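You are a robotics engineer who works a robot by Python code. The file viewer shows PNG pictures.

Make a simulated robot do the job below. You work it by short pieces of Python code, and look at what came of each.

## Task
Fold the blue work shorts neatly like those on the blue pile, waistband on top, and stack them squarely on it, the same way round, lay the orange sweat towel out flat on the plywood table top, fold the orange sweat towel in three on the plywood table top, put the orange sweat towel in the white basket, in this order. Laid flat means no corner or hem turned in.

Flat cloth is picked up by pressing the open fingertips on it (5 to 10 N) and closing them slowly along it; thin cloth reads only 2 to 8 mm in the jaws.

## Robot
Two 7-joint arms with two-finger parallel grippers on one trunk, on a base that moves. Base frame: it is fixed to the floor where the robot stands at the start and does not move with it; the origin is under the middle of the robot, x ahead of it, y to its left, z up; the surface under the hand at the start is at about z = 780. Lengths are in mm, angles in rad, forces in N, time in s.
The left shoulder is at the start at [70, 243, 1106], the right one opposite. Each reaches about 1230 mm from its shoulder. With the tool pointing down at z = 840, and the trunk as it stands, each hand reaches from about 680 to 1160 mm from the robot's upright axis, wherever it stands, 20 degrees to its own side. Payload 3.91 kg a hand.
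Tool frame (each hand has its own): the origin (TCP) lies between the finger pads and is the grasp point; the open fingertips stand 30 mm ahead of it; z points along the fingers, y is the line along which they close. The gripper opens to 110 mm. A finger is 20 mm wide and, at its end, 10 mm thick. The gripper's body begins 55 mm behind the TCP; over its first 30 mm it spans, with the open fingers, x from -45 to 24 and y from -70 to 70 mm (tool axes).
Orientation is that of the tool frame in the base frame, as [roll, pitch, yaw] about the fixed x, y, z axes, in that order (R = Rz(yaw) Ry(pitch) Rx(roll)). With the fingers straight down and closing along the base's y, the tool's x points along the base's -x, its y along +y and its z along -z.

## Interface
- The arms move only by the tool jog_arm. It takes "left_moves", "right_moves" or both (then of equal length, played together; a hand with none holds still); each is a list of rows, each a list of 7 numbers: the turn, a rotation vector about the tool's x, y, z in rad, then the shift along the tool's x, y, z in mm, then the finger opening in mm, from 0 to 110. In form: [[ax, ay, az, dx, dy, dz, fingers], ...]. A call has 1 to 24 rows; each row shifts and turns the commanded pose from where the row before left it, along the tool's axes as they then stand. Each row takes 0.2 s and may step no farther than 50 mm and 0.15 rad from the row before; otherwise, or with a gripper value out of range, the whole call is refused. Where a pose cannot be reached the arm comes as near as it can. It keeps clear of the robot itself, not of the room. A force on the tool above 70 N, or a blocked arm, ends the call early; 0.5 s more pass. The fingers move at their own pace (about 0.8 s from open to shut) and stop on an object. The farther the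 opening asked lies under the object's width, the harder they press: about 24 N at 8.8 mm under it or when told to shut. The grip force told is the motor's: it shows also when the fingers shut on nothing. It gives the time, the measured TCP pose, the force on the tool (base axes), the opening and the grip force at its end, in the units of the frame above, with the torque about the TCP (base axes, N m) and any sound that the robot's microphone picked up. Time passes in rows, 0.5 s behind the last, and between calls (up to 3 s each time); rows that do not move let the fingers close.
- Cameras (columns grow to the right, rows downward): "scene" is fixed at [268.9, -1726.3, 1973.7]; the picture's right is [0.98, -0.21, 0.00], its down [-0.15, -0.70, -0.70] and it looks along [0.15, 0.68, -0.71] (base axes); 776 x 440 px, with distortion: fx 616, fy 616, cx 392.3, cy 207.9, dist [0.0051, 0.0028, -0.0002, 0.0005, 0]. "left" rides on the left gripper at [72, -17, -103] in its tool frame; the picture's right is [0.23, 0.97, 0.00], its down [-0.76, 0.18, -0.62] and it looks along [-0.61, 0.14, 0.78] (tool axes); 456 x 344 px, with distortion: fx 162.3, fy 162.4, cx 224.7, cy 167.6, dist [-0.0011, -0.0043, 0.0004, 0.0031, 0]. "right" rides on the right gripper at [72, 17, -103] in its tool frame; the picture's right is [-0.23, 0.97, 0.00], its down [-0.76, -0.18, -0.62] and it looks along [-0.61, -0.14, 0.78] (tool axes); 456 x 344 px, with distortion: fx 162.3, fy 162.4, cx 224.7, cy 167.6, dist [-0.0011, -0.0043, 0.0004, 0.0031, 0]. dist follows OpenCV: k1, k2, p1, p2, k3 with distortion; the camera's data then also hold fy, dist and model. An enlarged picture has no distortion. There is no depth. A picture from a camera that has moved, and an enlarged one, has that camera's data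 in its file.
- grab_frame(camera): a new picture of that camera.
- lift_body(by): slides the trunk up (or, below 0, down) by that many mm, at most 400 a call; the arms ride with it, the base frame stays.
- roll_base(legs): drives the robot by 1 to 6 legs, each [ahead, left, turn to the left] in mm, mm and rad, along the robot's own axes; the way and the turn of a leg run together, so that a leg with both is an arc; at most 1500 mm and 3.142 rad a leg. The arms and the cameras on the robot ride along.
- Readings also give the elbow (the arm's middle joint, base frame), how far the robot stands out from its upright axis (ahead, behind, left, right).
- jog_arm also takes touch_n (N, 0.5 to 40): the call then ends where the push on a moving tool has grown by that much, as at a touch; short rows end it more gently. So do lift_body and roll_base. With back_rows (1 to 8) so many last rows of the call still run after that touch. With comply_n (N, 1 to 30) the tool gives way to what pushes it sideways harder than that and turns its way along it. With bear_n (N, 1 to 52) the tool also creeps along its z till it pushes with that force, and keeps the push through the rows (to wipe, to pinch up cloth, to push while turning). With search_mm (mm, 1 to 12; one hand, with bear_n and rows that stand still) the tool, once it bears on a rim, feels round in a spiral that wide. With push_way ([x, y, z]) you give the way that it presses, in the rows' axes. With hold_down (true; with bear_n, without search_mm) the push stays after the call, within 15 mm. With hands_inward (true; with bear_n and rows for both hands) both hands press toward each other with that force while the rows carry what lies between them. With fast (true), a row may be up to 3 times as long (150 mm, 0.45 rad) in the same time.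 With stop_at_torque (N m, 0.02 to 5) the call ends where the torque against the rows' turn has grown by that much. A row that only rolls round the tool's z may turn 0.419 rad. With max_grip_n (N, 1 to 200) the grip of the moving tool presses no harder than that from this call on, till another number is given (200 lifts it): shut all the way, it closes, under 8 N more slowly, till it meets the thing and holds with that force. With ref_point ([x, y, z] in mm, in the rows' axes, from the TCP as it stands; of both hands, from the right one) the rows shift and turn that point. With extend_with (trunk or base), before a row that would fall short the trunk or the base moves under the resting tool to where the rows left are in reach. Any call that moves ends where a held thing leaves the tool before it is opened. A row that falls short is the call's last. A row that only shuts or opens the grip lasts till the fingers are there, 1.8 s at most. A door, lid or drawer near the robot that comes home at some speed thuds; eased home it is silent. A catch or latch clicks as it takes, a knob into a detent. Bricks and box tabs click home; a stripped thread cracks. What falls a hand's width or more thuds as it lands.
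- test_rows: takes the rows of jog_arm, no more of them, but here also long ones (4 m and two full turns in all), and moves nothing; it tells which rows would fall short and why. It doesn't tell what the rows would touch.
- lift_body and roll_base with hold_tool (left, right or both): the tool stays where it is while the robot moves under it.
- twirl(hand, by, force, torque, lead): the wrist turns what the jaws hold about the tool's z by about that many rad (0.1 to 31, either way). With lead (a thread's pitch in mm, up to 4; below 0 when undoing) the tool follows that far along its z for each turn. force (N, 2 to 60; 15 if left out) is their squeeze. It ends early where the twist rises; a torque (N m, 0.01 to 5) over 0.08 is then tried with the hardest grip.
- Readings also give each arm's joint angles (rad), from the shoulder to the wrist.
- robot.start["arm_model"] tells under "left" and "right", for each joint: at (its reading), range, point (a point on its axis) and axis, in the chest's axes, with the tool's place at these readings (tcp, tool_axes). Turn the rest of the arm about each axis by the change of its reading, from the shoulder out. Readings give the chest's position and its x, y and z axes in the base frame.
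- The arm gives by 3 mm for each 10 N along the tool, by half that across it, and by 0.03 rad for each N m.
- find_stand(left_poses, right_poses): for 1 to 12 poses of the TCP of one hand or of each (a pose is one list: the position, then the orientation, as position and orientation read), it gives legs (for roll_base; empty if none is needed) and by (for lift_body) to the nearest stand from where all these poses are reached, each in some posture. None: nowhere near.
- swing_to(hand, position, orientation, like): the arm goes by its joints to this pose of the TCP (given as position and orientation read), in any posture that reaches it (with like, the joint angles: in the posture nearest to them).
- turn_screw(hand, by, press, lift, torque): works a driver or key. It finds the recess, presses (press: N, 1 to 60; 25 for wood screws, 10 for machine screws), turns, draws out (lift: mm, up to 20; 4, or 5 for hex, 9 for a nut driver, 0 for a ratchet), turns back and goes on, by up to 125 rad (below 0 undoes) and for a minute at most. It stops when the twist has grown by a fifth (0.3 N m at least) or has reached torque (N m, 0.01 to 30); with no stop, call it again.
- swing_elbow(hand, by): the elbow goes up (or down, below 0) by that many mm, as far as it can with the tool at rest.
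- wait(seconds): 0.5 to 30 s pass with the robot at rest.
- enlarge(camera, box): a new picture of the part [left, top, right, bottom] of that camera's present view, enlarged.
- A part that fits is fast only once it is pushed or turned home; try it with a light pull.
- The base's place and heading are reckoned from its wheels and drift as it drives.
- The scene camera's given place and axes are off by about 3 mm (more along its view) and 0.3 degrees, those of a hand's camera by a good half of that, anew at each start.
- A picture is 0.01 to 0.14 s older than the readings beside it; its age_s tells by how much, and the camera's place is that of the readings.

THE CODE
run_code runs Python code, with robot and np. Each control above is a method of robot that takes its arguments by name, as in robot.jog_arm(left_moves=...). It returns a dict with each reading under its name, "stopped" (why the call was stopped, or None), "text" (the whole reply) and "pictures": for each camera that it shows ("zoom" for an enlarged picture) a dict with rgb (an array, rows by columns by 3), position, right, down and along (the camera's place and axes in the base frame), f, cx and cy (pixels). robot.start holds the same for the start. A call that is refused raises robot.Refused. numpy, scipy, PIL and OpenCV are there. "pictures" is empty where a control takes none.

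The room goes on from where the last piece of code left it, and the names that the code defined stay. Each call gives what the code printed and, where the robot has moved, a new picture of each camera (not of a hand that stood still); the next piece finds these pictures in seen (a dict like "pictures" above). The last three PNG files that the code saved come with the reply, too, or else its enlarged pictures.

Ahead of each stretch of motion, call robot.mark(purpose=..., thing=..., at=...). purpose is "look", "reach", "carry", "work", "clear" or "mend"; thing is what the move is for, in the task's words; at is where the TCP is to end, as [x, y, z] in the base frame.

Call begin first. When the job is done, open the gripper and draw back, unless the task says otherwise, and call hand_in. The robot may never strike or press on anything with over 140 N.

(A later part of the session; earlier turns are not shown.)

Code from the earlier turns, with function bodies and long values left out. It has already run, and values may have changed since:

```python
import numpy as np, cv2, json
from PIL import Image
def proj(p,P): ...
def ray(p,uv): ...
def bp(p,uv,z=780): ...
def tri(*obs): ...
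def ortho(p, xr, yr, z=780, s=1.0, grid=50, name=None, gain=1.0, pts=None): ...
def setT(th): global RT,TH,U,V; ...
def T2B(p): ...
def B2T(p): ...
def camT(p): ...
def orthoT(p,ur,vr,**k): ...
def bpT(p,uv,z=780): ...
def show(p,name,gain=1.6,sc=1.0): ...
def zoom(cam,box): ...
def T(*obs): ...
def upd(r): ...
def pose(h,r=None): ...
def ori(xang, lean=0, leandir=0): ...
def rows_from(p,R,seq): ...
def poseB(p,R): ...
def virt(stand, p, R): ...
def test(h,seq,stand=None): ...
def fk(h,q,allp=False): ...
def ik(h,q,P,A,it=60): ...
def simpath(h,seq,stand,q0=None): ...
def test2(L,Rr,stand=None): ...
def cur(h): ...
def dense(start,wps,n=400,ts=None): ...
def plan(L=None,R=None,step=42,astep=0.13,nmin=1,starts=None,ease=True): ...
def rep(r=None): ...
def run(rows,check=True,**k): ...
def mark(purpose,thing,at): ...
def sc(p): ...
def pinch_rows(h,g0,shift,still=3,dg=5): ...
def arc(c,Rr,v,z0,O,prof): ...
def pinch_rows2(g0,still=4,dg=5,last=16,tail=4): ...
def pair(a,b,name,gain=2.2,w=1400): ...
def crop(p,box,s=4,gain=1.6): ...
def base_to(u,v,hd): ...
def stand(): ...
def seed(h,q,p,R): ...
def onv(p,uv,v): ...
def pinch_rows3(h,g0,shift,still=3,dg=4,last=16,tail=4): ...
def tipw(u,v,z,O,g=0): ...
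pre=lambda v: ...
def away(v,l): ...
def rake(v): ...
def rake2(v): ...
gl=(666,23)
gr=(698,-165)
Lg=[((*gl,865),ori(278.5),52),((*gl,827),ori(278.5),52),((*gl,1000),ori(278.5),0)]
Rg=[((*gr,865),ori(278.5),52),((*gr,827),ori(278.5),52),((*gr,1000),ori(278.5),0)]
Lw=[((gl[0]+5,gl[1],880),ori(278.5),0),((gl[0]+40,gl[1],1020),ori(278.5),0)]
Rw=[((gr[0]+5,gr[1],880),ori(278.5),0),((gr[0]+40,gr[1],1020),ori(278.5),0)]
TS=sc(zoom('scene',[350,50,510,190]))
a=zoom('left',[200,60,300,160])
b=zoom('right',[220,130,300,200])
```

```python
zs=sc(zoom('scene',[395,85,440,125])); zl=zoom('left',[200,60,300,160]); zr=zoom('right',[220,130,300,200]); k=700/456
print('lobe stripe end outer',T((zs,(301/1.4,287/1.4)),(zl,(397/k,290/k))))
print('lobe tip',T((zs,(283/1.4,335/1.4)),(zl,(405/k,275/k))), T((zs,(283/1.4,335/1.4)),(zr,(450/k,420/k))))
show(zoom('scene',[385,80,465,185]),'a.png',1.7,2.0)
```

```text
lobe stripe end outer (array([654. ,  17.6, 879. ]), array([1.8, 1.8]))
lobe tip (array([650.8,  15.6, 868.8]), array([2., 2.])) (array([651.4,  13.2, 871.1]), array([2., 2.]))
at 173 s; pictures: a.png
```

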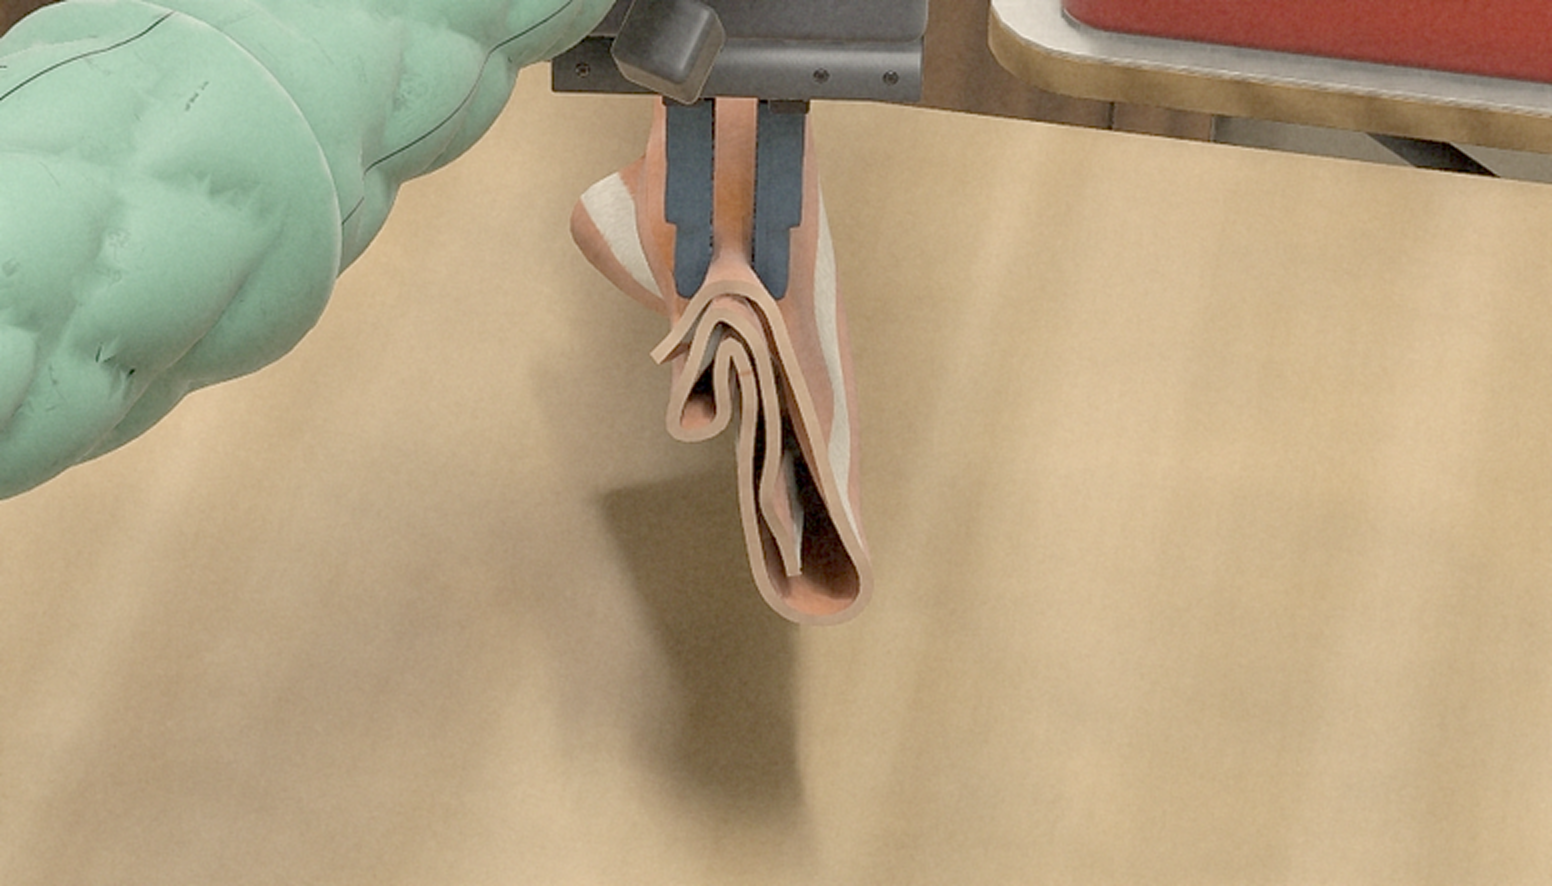

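```python
mark('mend','orange sweat towel',(690,-165,822))
dn=[(2,960),(0,912),(-14,875),(-32,843),(-44,823)]
Lw=[((706+d,22,z),ori(278.5),0) for d,z in dn]
Rw=[((737+d,-165,z),ori(278.5),0) for d,z in dn]
r=run(plan(Lw,Rw,step=16))
TS=sc(zoom('scene',[370,100,490,200]));show(TS,'a.png',1.4,1.9)
a=zoom('left',[70,0,360,215]);b=zoom('right',[70,20,360,235]);pair(a,b,'b.png',1.4,1400)
```

```text
stopped: None  t= 175.8
left [661.6  22.4 827.7] z [ 0.01 -0.   -1.  ] xang -81 F [ 0.8  0.2 13.4] g 10.4 23.1 q [ 1.27  0.87 -1.78  2.05 -1.97  1.28 -0.09]
right [ 691.6 -165.8  825. ] z [ 0.01  0.   -1.  ] xang -81 F [-0.1  1.4  4.9] g 12.4 24.1 q [ 1.32  0.49 -1.81  1.85  1.24 -1.3  -0.35]
at 176 s; pictures: scene, right, left, a.png, b.png
```

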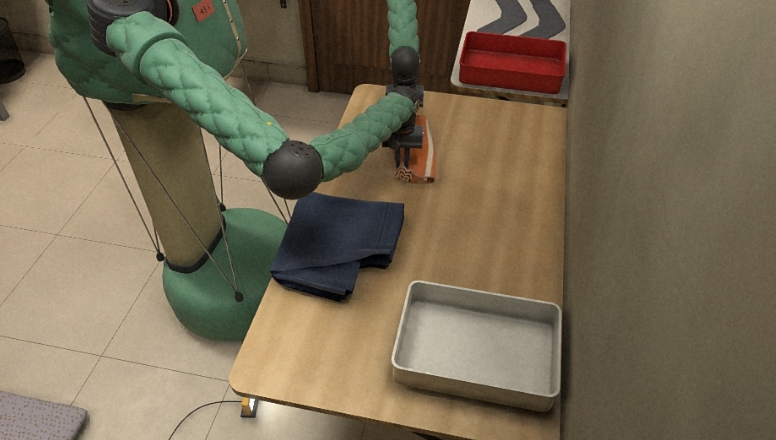

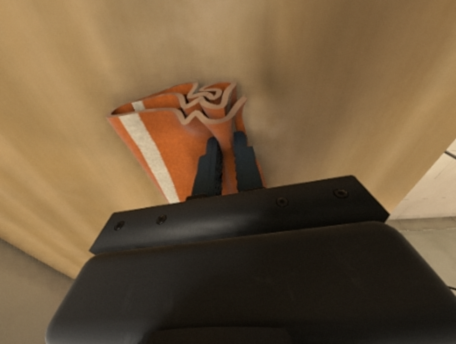

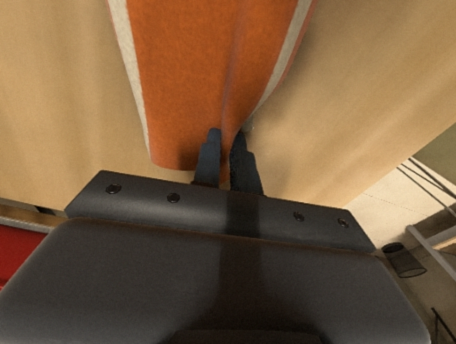

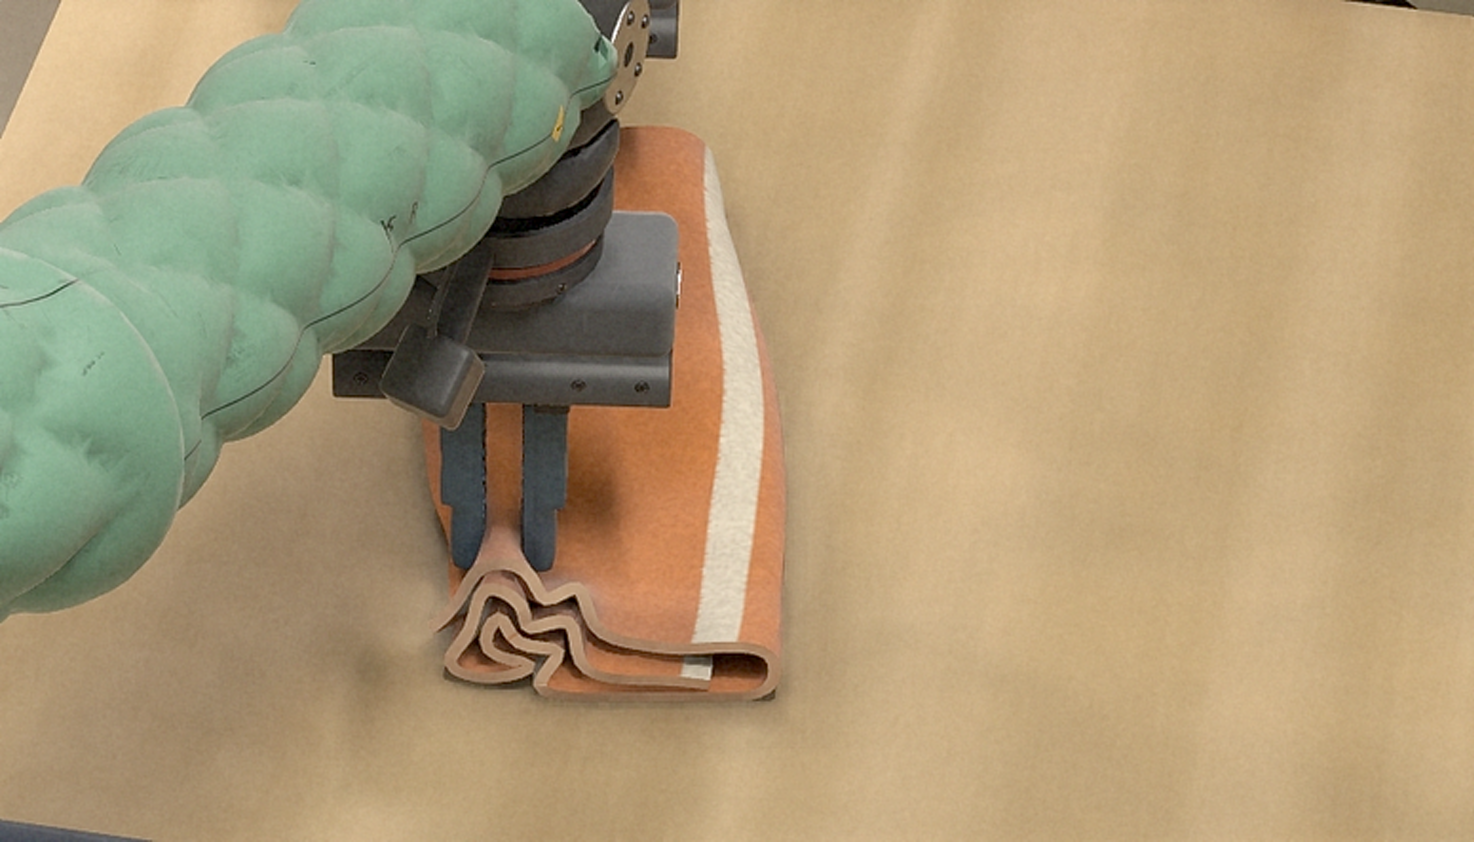

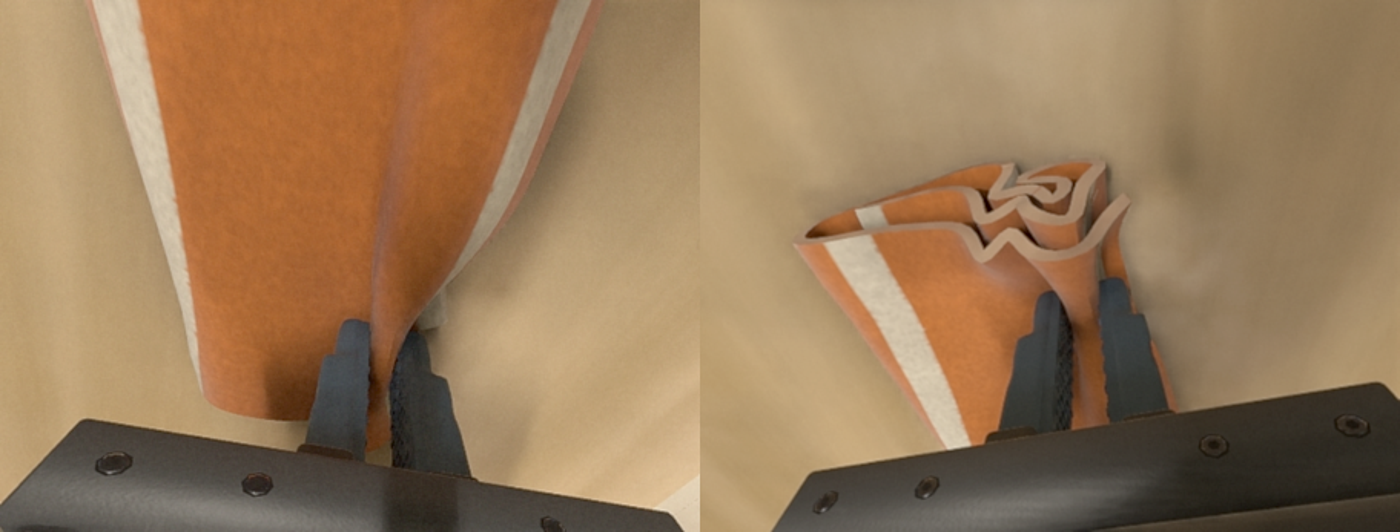

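```python
mark('mend','orange sweat towel',(650,40,925))
r=run(plan([((660,22,831),ori(278.5),22),((652,21,833),ori(278.5),44),((650,24,865),ori(278.5),60),((650,50,925),ori(278.5),70)],None,step=16))
HL=zoom('left',[90,0,340,188]);show(HL,'a.png',1.4,2.6)
orthoT(HL,(580,820),(-70,110),z=795,s=4,grid=20,gain=1.4,name='b.png');
```

```text
stopped: None  t= 177.9
left [651.4  49.  920.5] z [-0.01  0.   -1.  ] xang -82 F [ 0.1  0.  -0.2] g 70.0 0.0 q [ 1.38  0.96 -1.74  2.16 -1.85  1.38 -0.12]
right [ 692.2 -165.9  824.8] z [ 0.01  0.   -1.  ] xang -81 F [-0.8  1.2  5.1] g 12.4 24.6 q [ 1.32  0.49 -1.8   1.85  1.24 -1.3  -0.35]
at 178 s; pictures: scene, left, a.png, b.png
```

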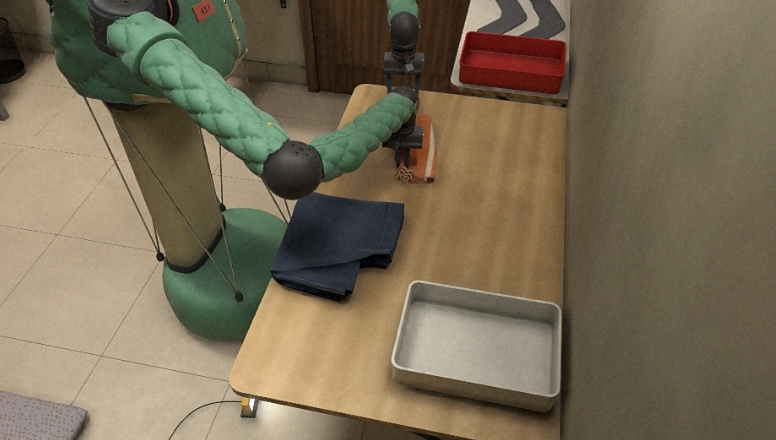

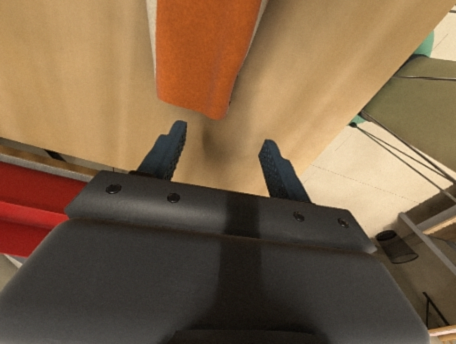

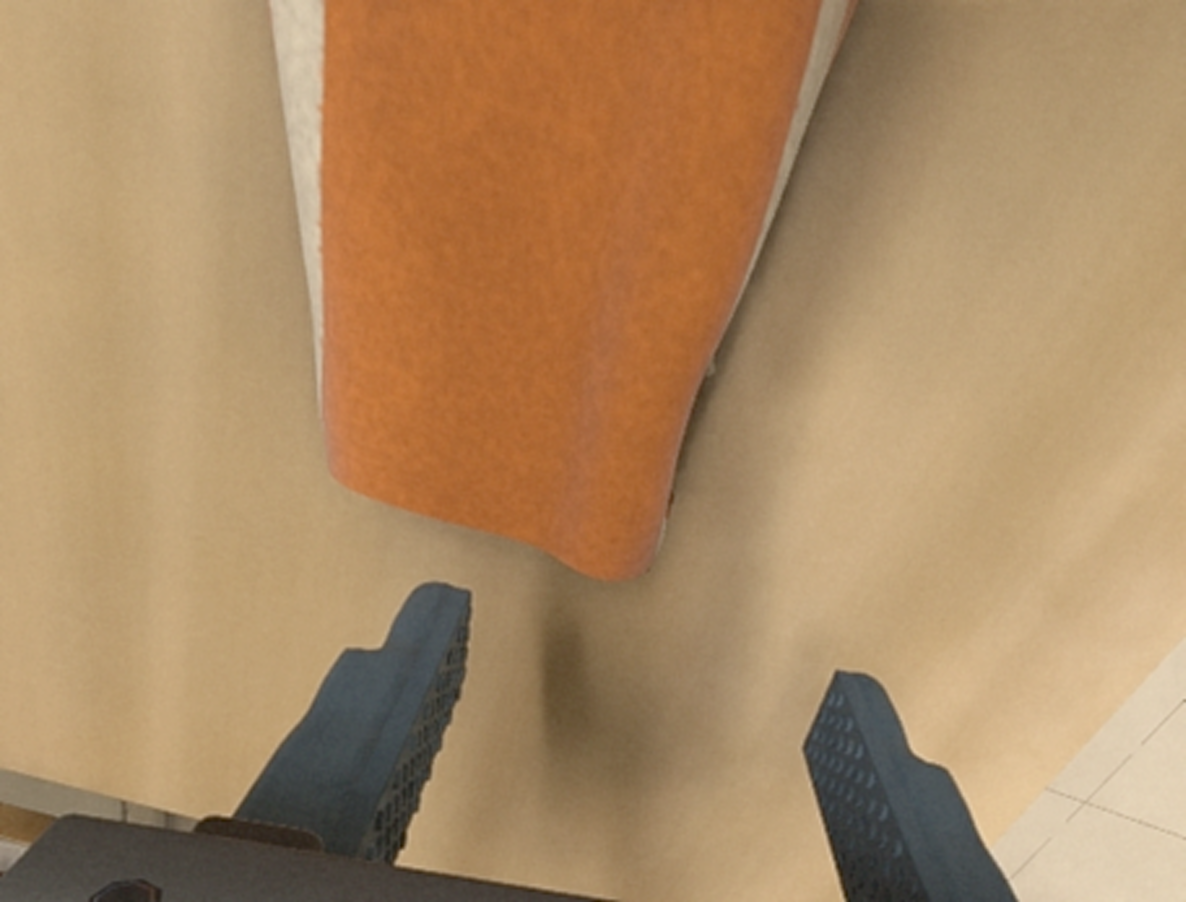

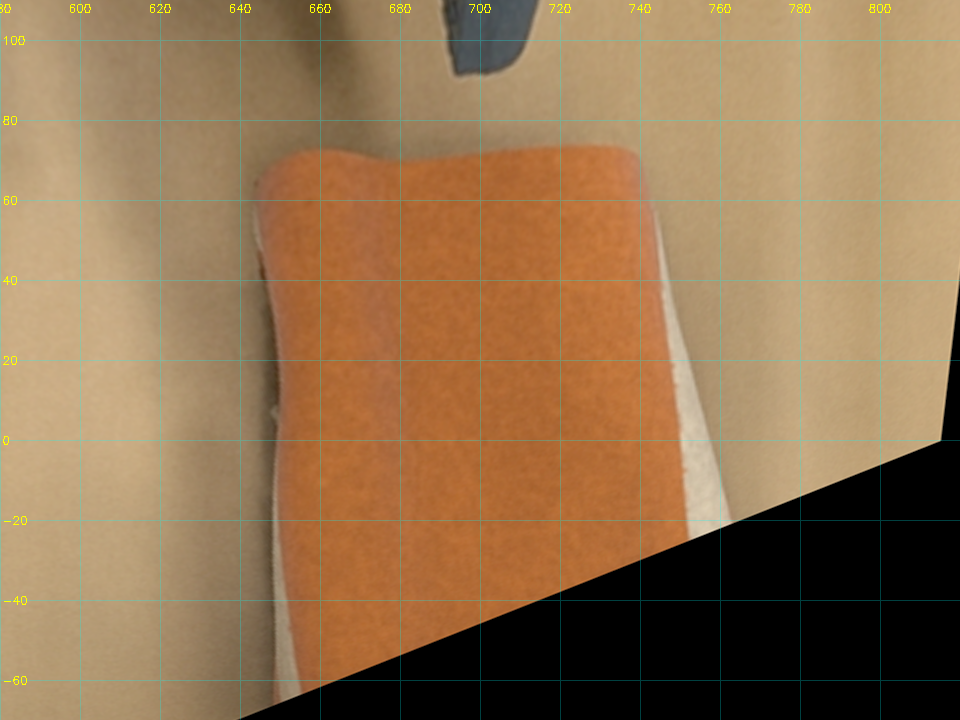

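```python
mark('mend','orange sweat towel',(690,-175,925))
r=run(plan(None,[((688,-166.5,826),ori(278.5),24),((679,-168,827),ori(278.5),42),((673,-169,829),ori(278.5),54),((674,-170,865),ori(278.5),56),((690,-175,925),ori(278.5),40)],step=12))
TS=sc(zoom('scene',[375,105,465,195]));show(TS,'a.png',1.4,1.9)
HL=zoom('left',[90,0,340,188]);HR=zoom('right',[100,30,330,204])
a=orthoT(HL,(580,860),(-70,110),z=800,s=2.5,grid=20,gain=1.3)
b=orthoT(HR,(580,860),(-250,-70),z=800,s=2.5,grid=20,gain=1.3)
c=orthoT(TS,(580,860),(-250,110),z=800,s=2.5,grid=20,gain=1.3)
Image.fromarray(np.hstack([np.vstack([a,b]),c])).save('b.png')
show(HR,'c.png',1.4,2.4)
```

```text
stopped: None  t= 180.6
left [650.5  49.5 920.2] z [-0.01  0.01 -1.  ] xang -82 F [0.2 0.3 0.1] g 70.0 0.1 q [ 1.38  0.96 -1.74  2.16 -1.85  1.38 -0.12]
right [ 691.1 -175.   923.8] z [-0.01 -0.   -1.  ] xang -82 F [-0.   0.1  0.2] g 41.0 0.1 q [ 1.43  0.53 -1.75  1.94  1.36 -1.39 -0.35]
at 181 s; pictures: scene, right, a.png, b.png, c.png
```

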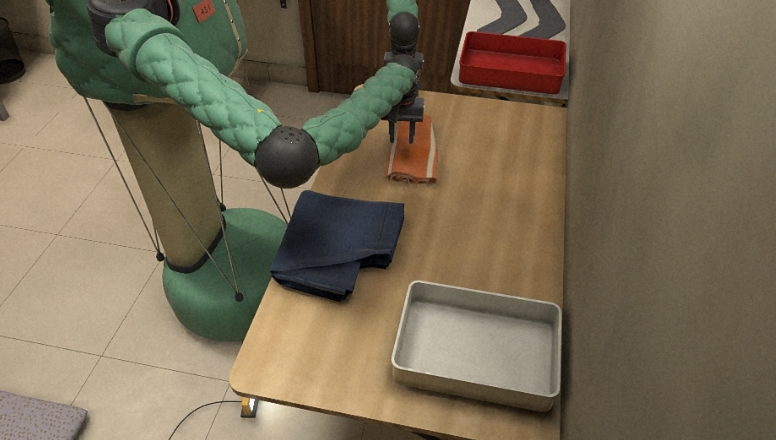

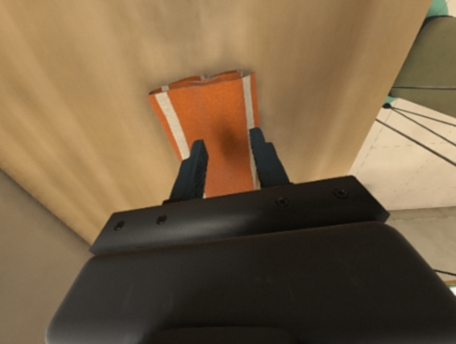

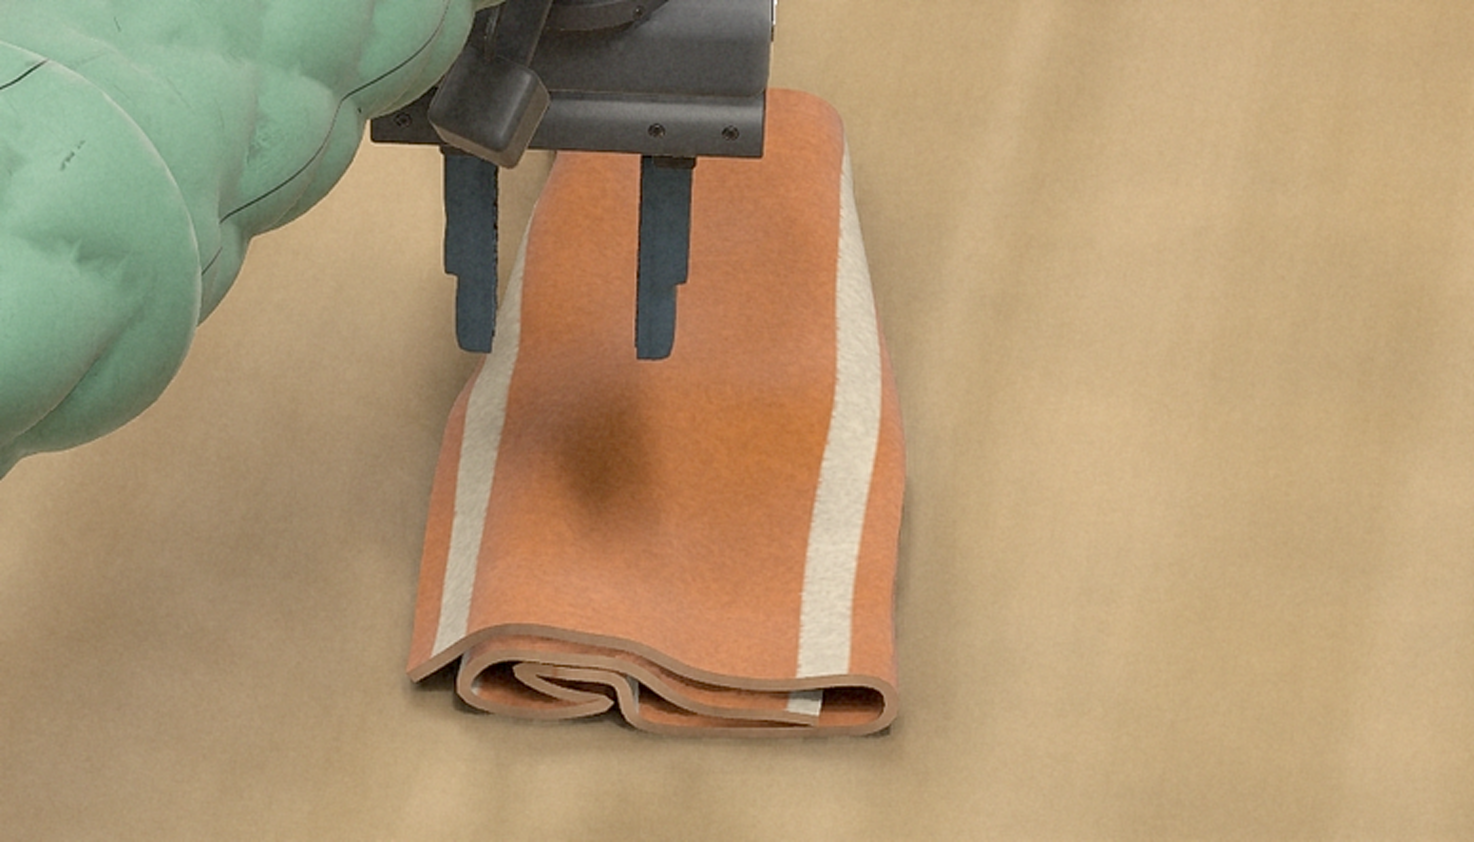

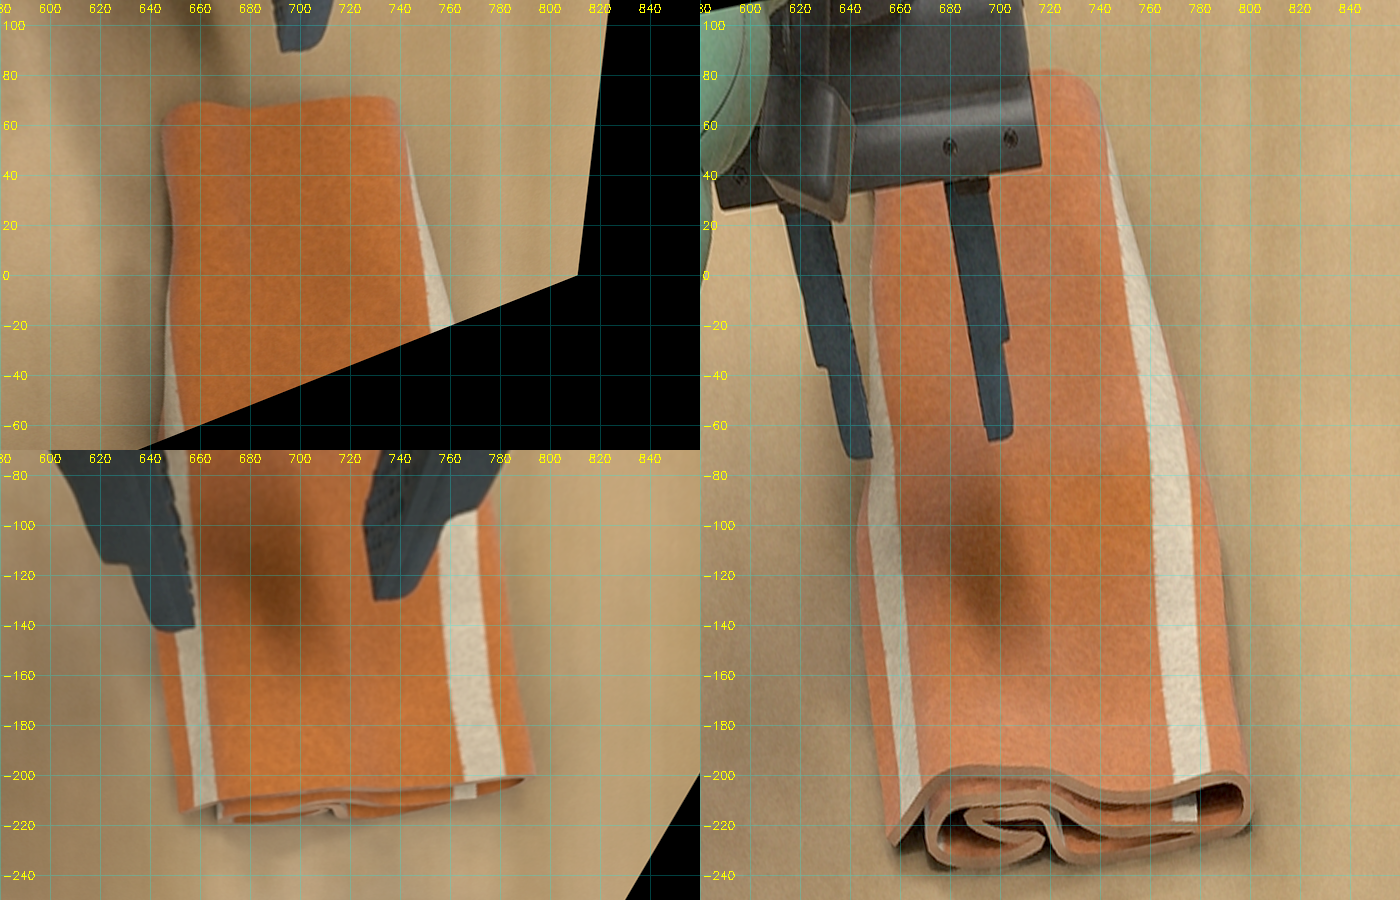

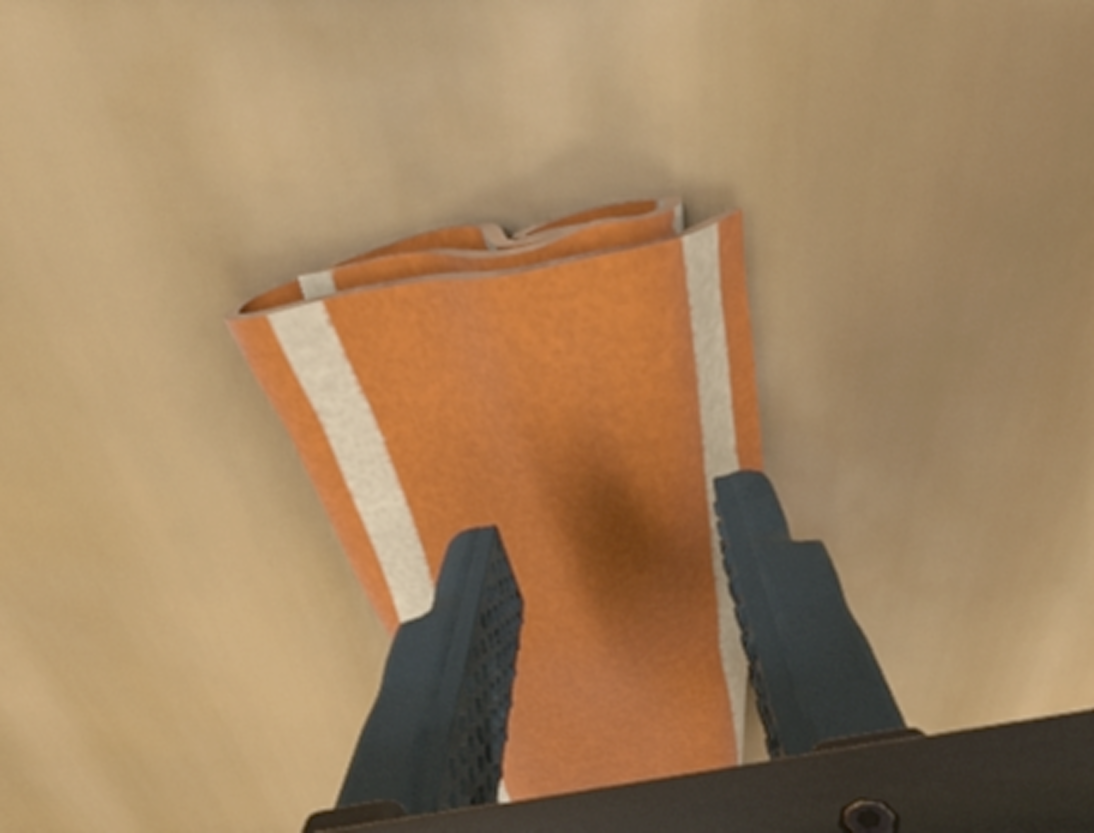

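```python
gl=(679,40);gr=(698,-190)
Lg=[((gl[0]-4,42,875),ori(274),27),((*gl,836),ori(274),27)]
Rg=[((gr[0]-2,-188,875),ori(274),27),((*gr,831),ori(274),27)]
Lh=[((690,40,950),ori(273),0),((660,42,1120),ori(271),0),((575,45,1262),ori(270,8,0),0),((700,45,1100),ori(270),0),((900,45,930),ori(270),0)]
Rh=[((705,-190,950),ori(273),0),((668,-188,1120),ori(271),0),((575,-186,1262),ori(270,8,0),0),((700,-186,1100),ori(270),0),((900,-186,930),ori(270),0)]
t=test2(Lg+Lh,Rg+Rh);print(t)
if 'every row' in t:
    mark('mend','orange sweat towel',(*gr,825))
    r=run(plan(Lg,Rg,step=28))
    rows=pinch_rows2(27,still=7,dg=4,last=14,tail=4)
    r=run({'left_moves':rows,'right_moves':rows},check=False,bear_n=6)
    TS=sc(zoom('scene',[375,105,465,195]));show(TS,'a.png',1.4,1.9)
    a=zoom('left',[150,70,310,190]);b=zoom('right',[150,70,310,190]);pair(a,b,'b.png',1.4,1400)
```

```text
every row is in reach
stopped: None  t= 181.9
left [679.3  39.5 836.4] z [-0.01 -0.   -1.  ] xang -86 F [0.2 0.4 1.3] g 27.2 0.1 q [ 1.29  0.89 -1.77  2.03 -1.93  1.28 -0.23]
right [ 698.7 -190.1  831.2] z [ 0. -0. -1.] xang -86 F [-0.4  0.2  1.2] g 26.8 0.1 q [ 1.33  0.53 -1.8   1.86  1.25 -1.3  -0.3 ]
stopped: None  t= 187.4
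left [679.7  40.  827.9] z [ 0.   -0.01 -1.  ] xang -86 F [ 1.3 -0.2  6.5] g 6.8 20.5 q [ 1.27  0.89 -1.76  2.02 -1.95  1.27 -0.23]
right [ 698.6 -189.6  826.9] z [ 0.  0. -1.] xang -86 F [-0.3  1.3  6.8] g 7.7 16.8 q [ 1.32  0.53 -1.8   1.85  1.24 -1.29 -0.3 ]
at 187 s; pictures: scene, right, left, a.png, b.png
```

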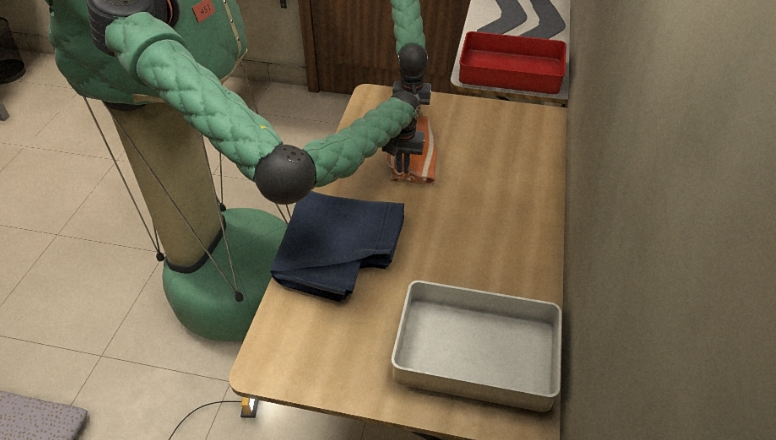

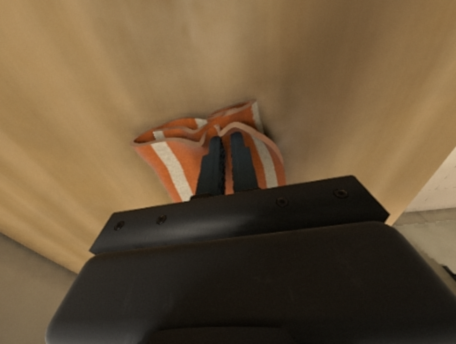

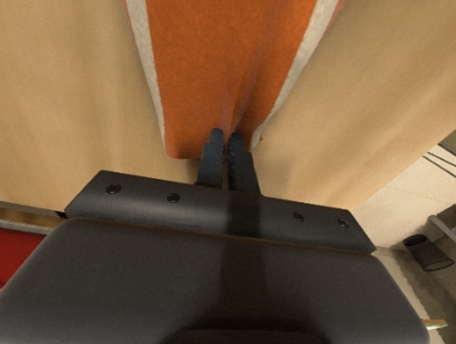

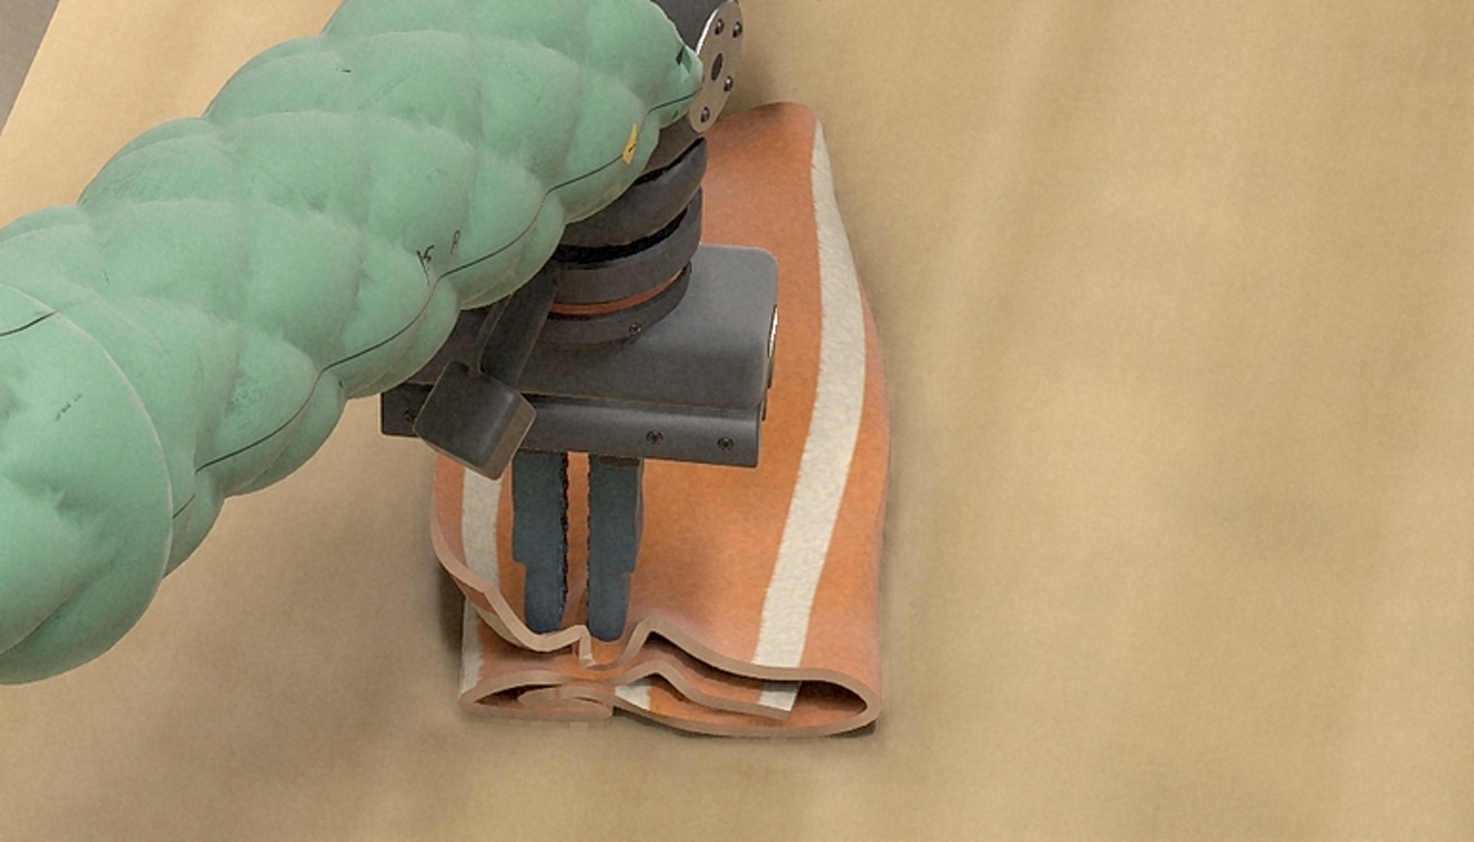

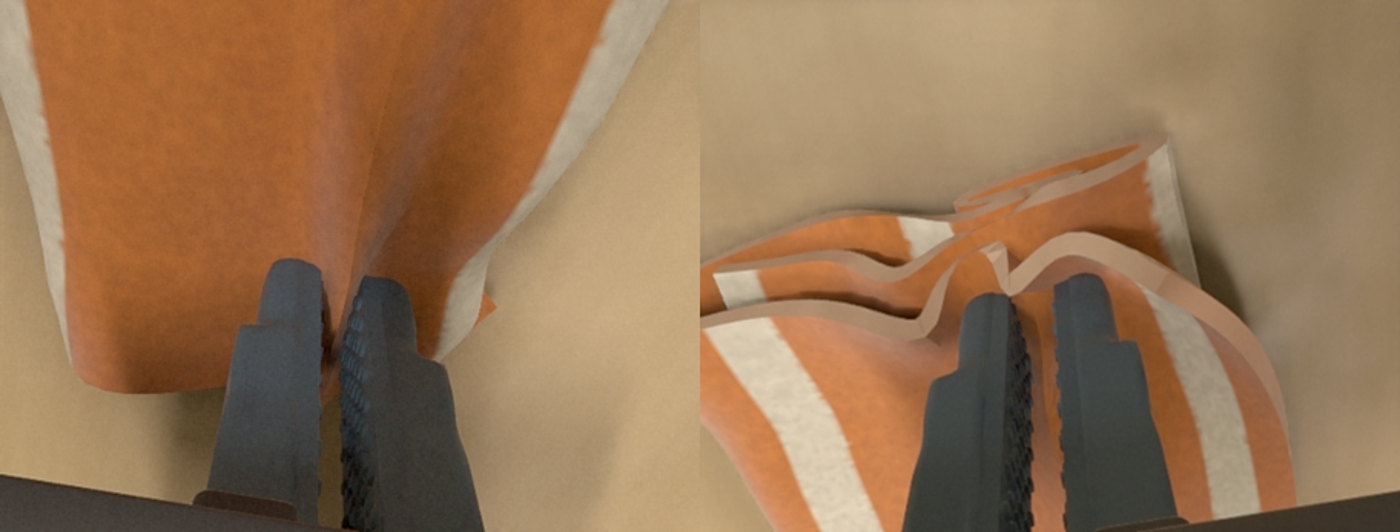

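```python
mark('mend','orange sweat towel',(700,-189,1030))
r=run(plan([((684,40,880),ori(274),0),((695,41,1030),ori(272),0)],[((701,-190,880),ori(274),0),((703,-189,1030),ori(272),0)],step=22))
TS=sc(zoom('scene',[350,60,500,200]));show(TS,'a.png',1.4,1.7)
```

```text
stopped: None  t= 190.0
left [ 694.9   39.2 1027.8] z [-0.01  0.01 -1.  ] xang -88 F [ 0.2  0.2 -0.5] g 6.7 20.4 q [ 1.49  0.94 -1.62  2.12 -1.68  1.5  -0.28]
right [ 703.1 -188.2 1027.6] z [-0.01 -0.   -1.  ] xang -88 F [-0.3  0.1 -0.1] g 4.9 23.9 q [ 1.52  0.57 -1.66  1.97  1.48 -1.48 -0.26]
at 190 s; pictures: scene, right, left, a.png
```

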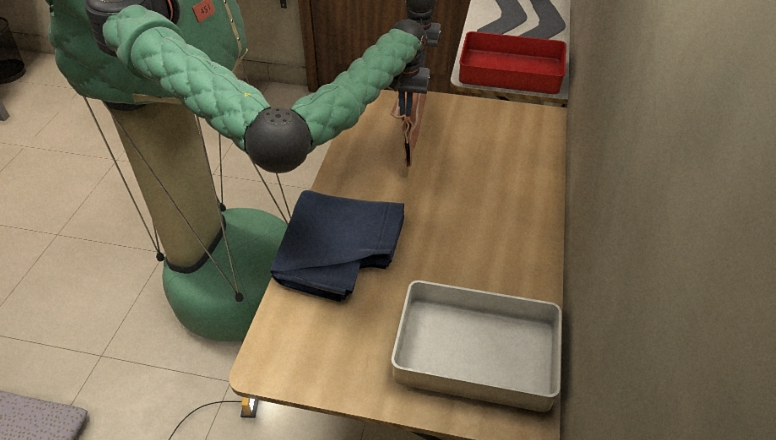

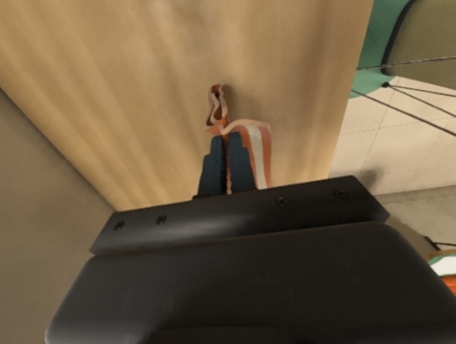

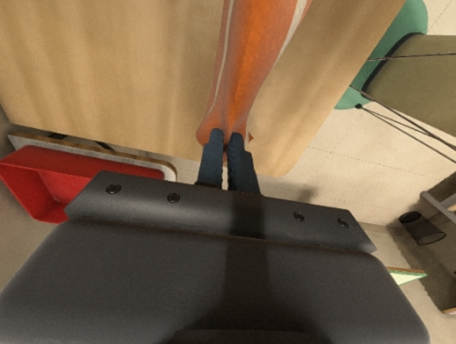

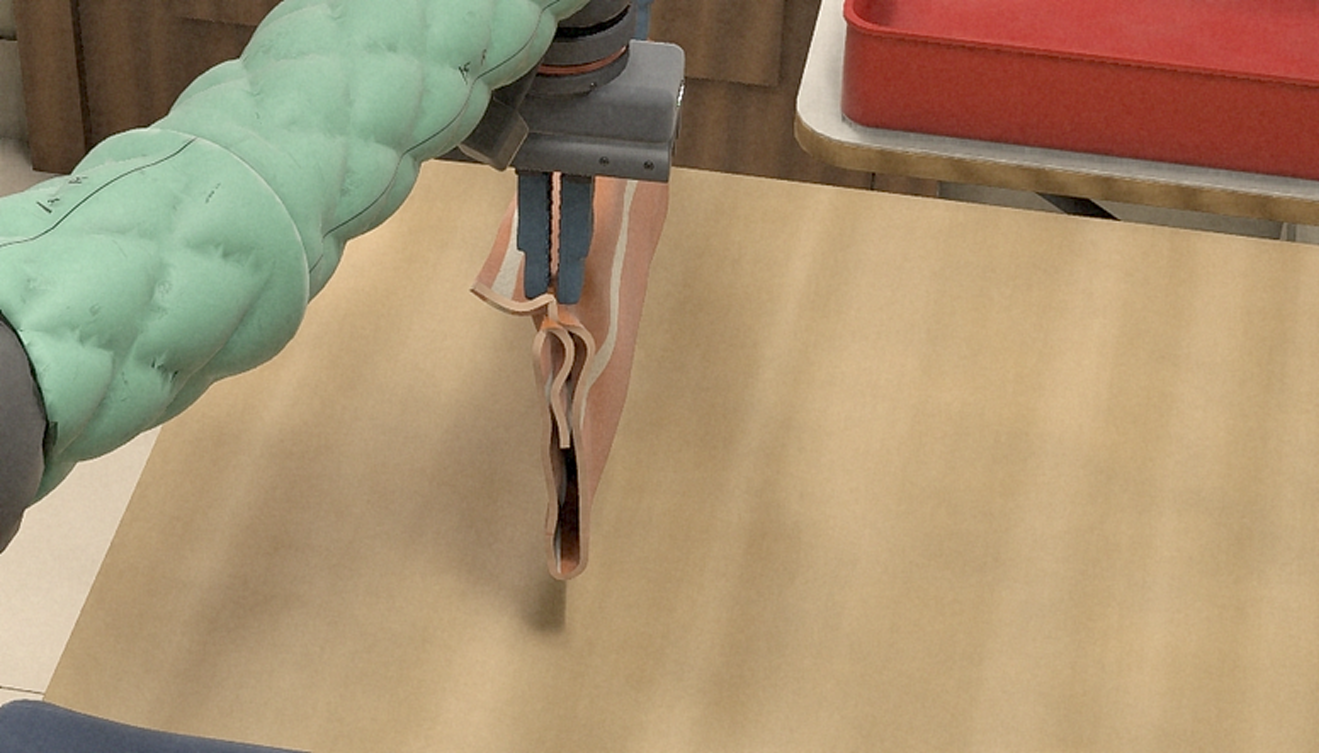

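```python
dn=[(692,980),(650,928),(600,878),(566,846),(574,823)]
mark('mend','orange sweat towel',(574,-189,823))
r=run(plan([((u,41,z),ori(270),0) for u,z in dn],[((u,-187,z),ori(270),0) for u,z in dn],step=22))
up=[(571,822,16),(563,822,32),(558,845,34),(545,905,32)]
r=run(plan([((u,41,z),ori(270),g) for u,z,g in up],[((u,-187,z),ori(270),g) for u,z,g in up],step=14))
TS=sc(zoom('scene',[330,100,460,200]));show(TS,'a.png',1.4,1.8)
HL=zoom('left',[100,0,340,181]);HR=zoom('right',[100,30,340,211])
a=orthoT(HL,(470,760),(-70,110),z=786,s=2.6,grid=20,gain=1.3)
b=orthoT(HR,(470,760),(-250,-70),z=786,s=2.6,grid=20,gain=1.3)
Image.fromarray(np.vstack([a,b])).save('b.png')
```

```text
stopped: None  t= 193.1
left [573.5  41.3 825.2] z [-0. -0. -1.] xang -90 F [-0.5 -1.   6.6] g 6.7 20.3 q [ 1.22  0.96 -1.8   2.22 -2.07  1.3  -0.15]
right [ 573.7 -187.3  826.2] z [ 0. -0. -1.] xang -90 F [-2.2  0.2 10.5] g 5.0 23.9 q [ 1.28  0.58 -1.85  2.1   1.12 -1.34 -0.02]
stopped: None  t= 195.2
left [546.3  40.8 902.9] z [ 0. -0. -1.] xang -90 F [ 0.2  0.4 -0.2] g 33.3 0.2 q [ 1.3   1.   -1.76  2.36 -1.99  1.39 -0.09]
right [ 545.9 -186.8  901.4] z [ 0. -0. -1.] xang -90 F [-0.1 -0.   0.1] g 32.9 0.1 q [ 1.35  0.6  -1.8   2.23  1.2  -1.42  0.05]
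at 195 s; pictures: scene, right, left, a.png, b.png
```

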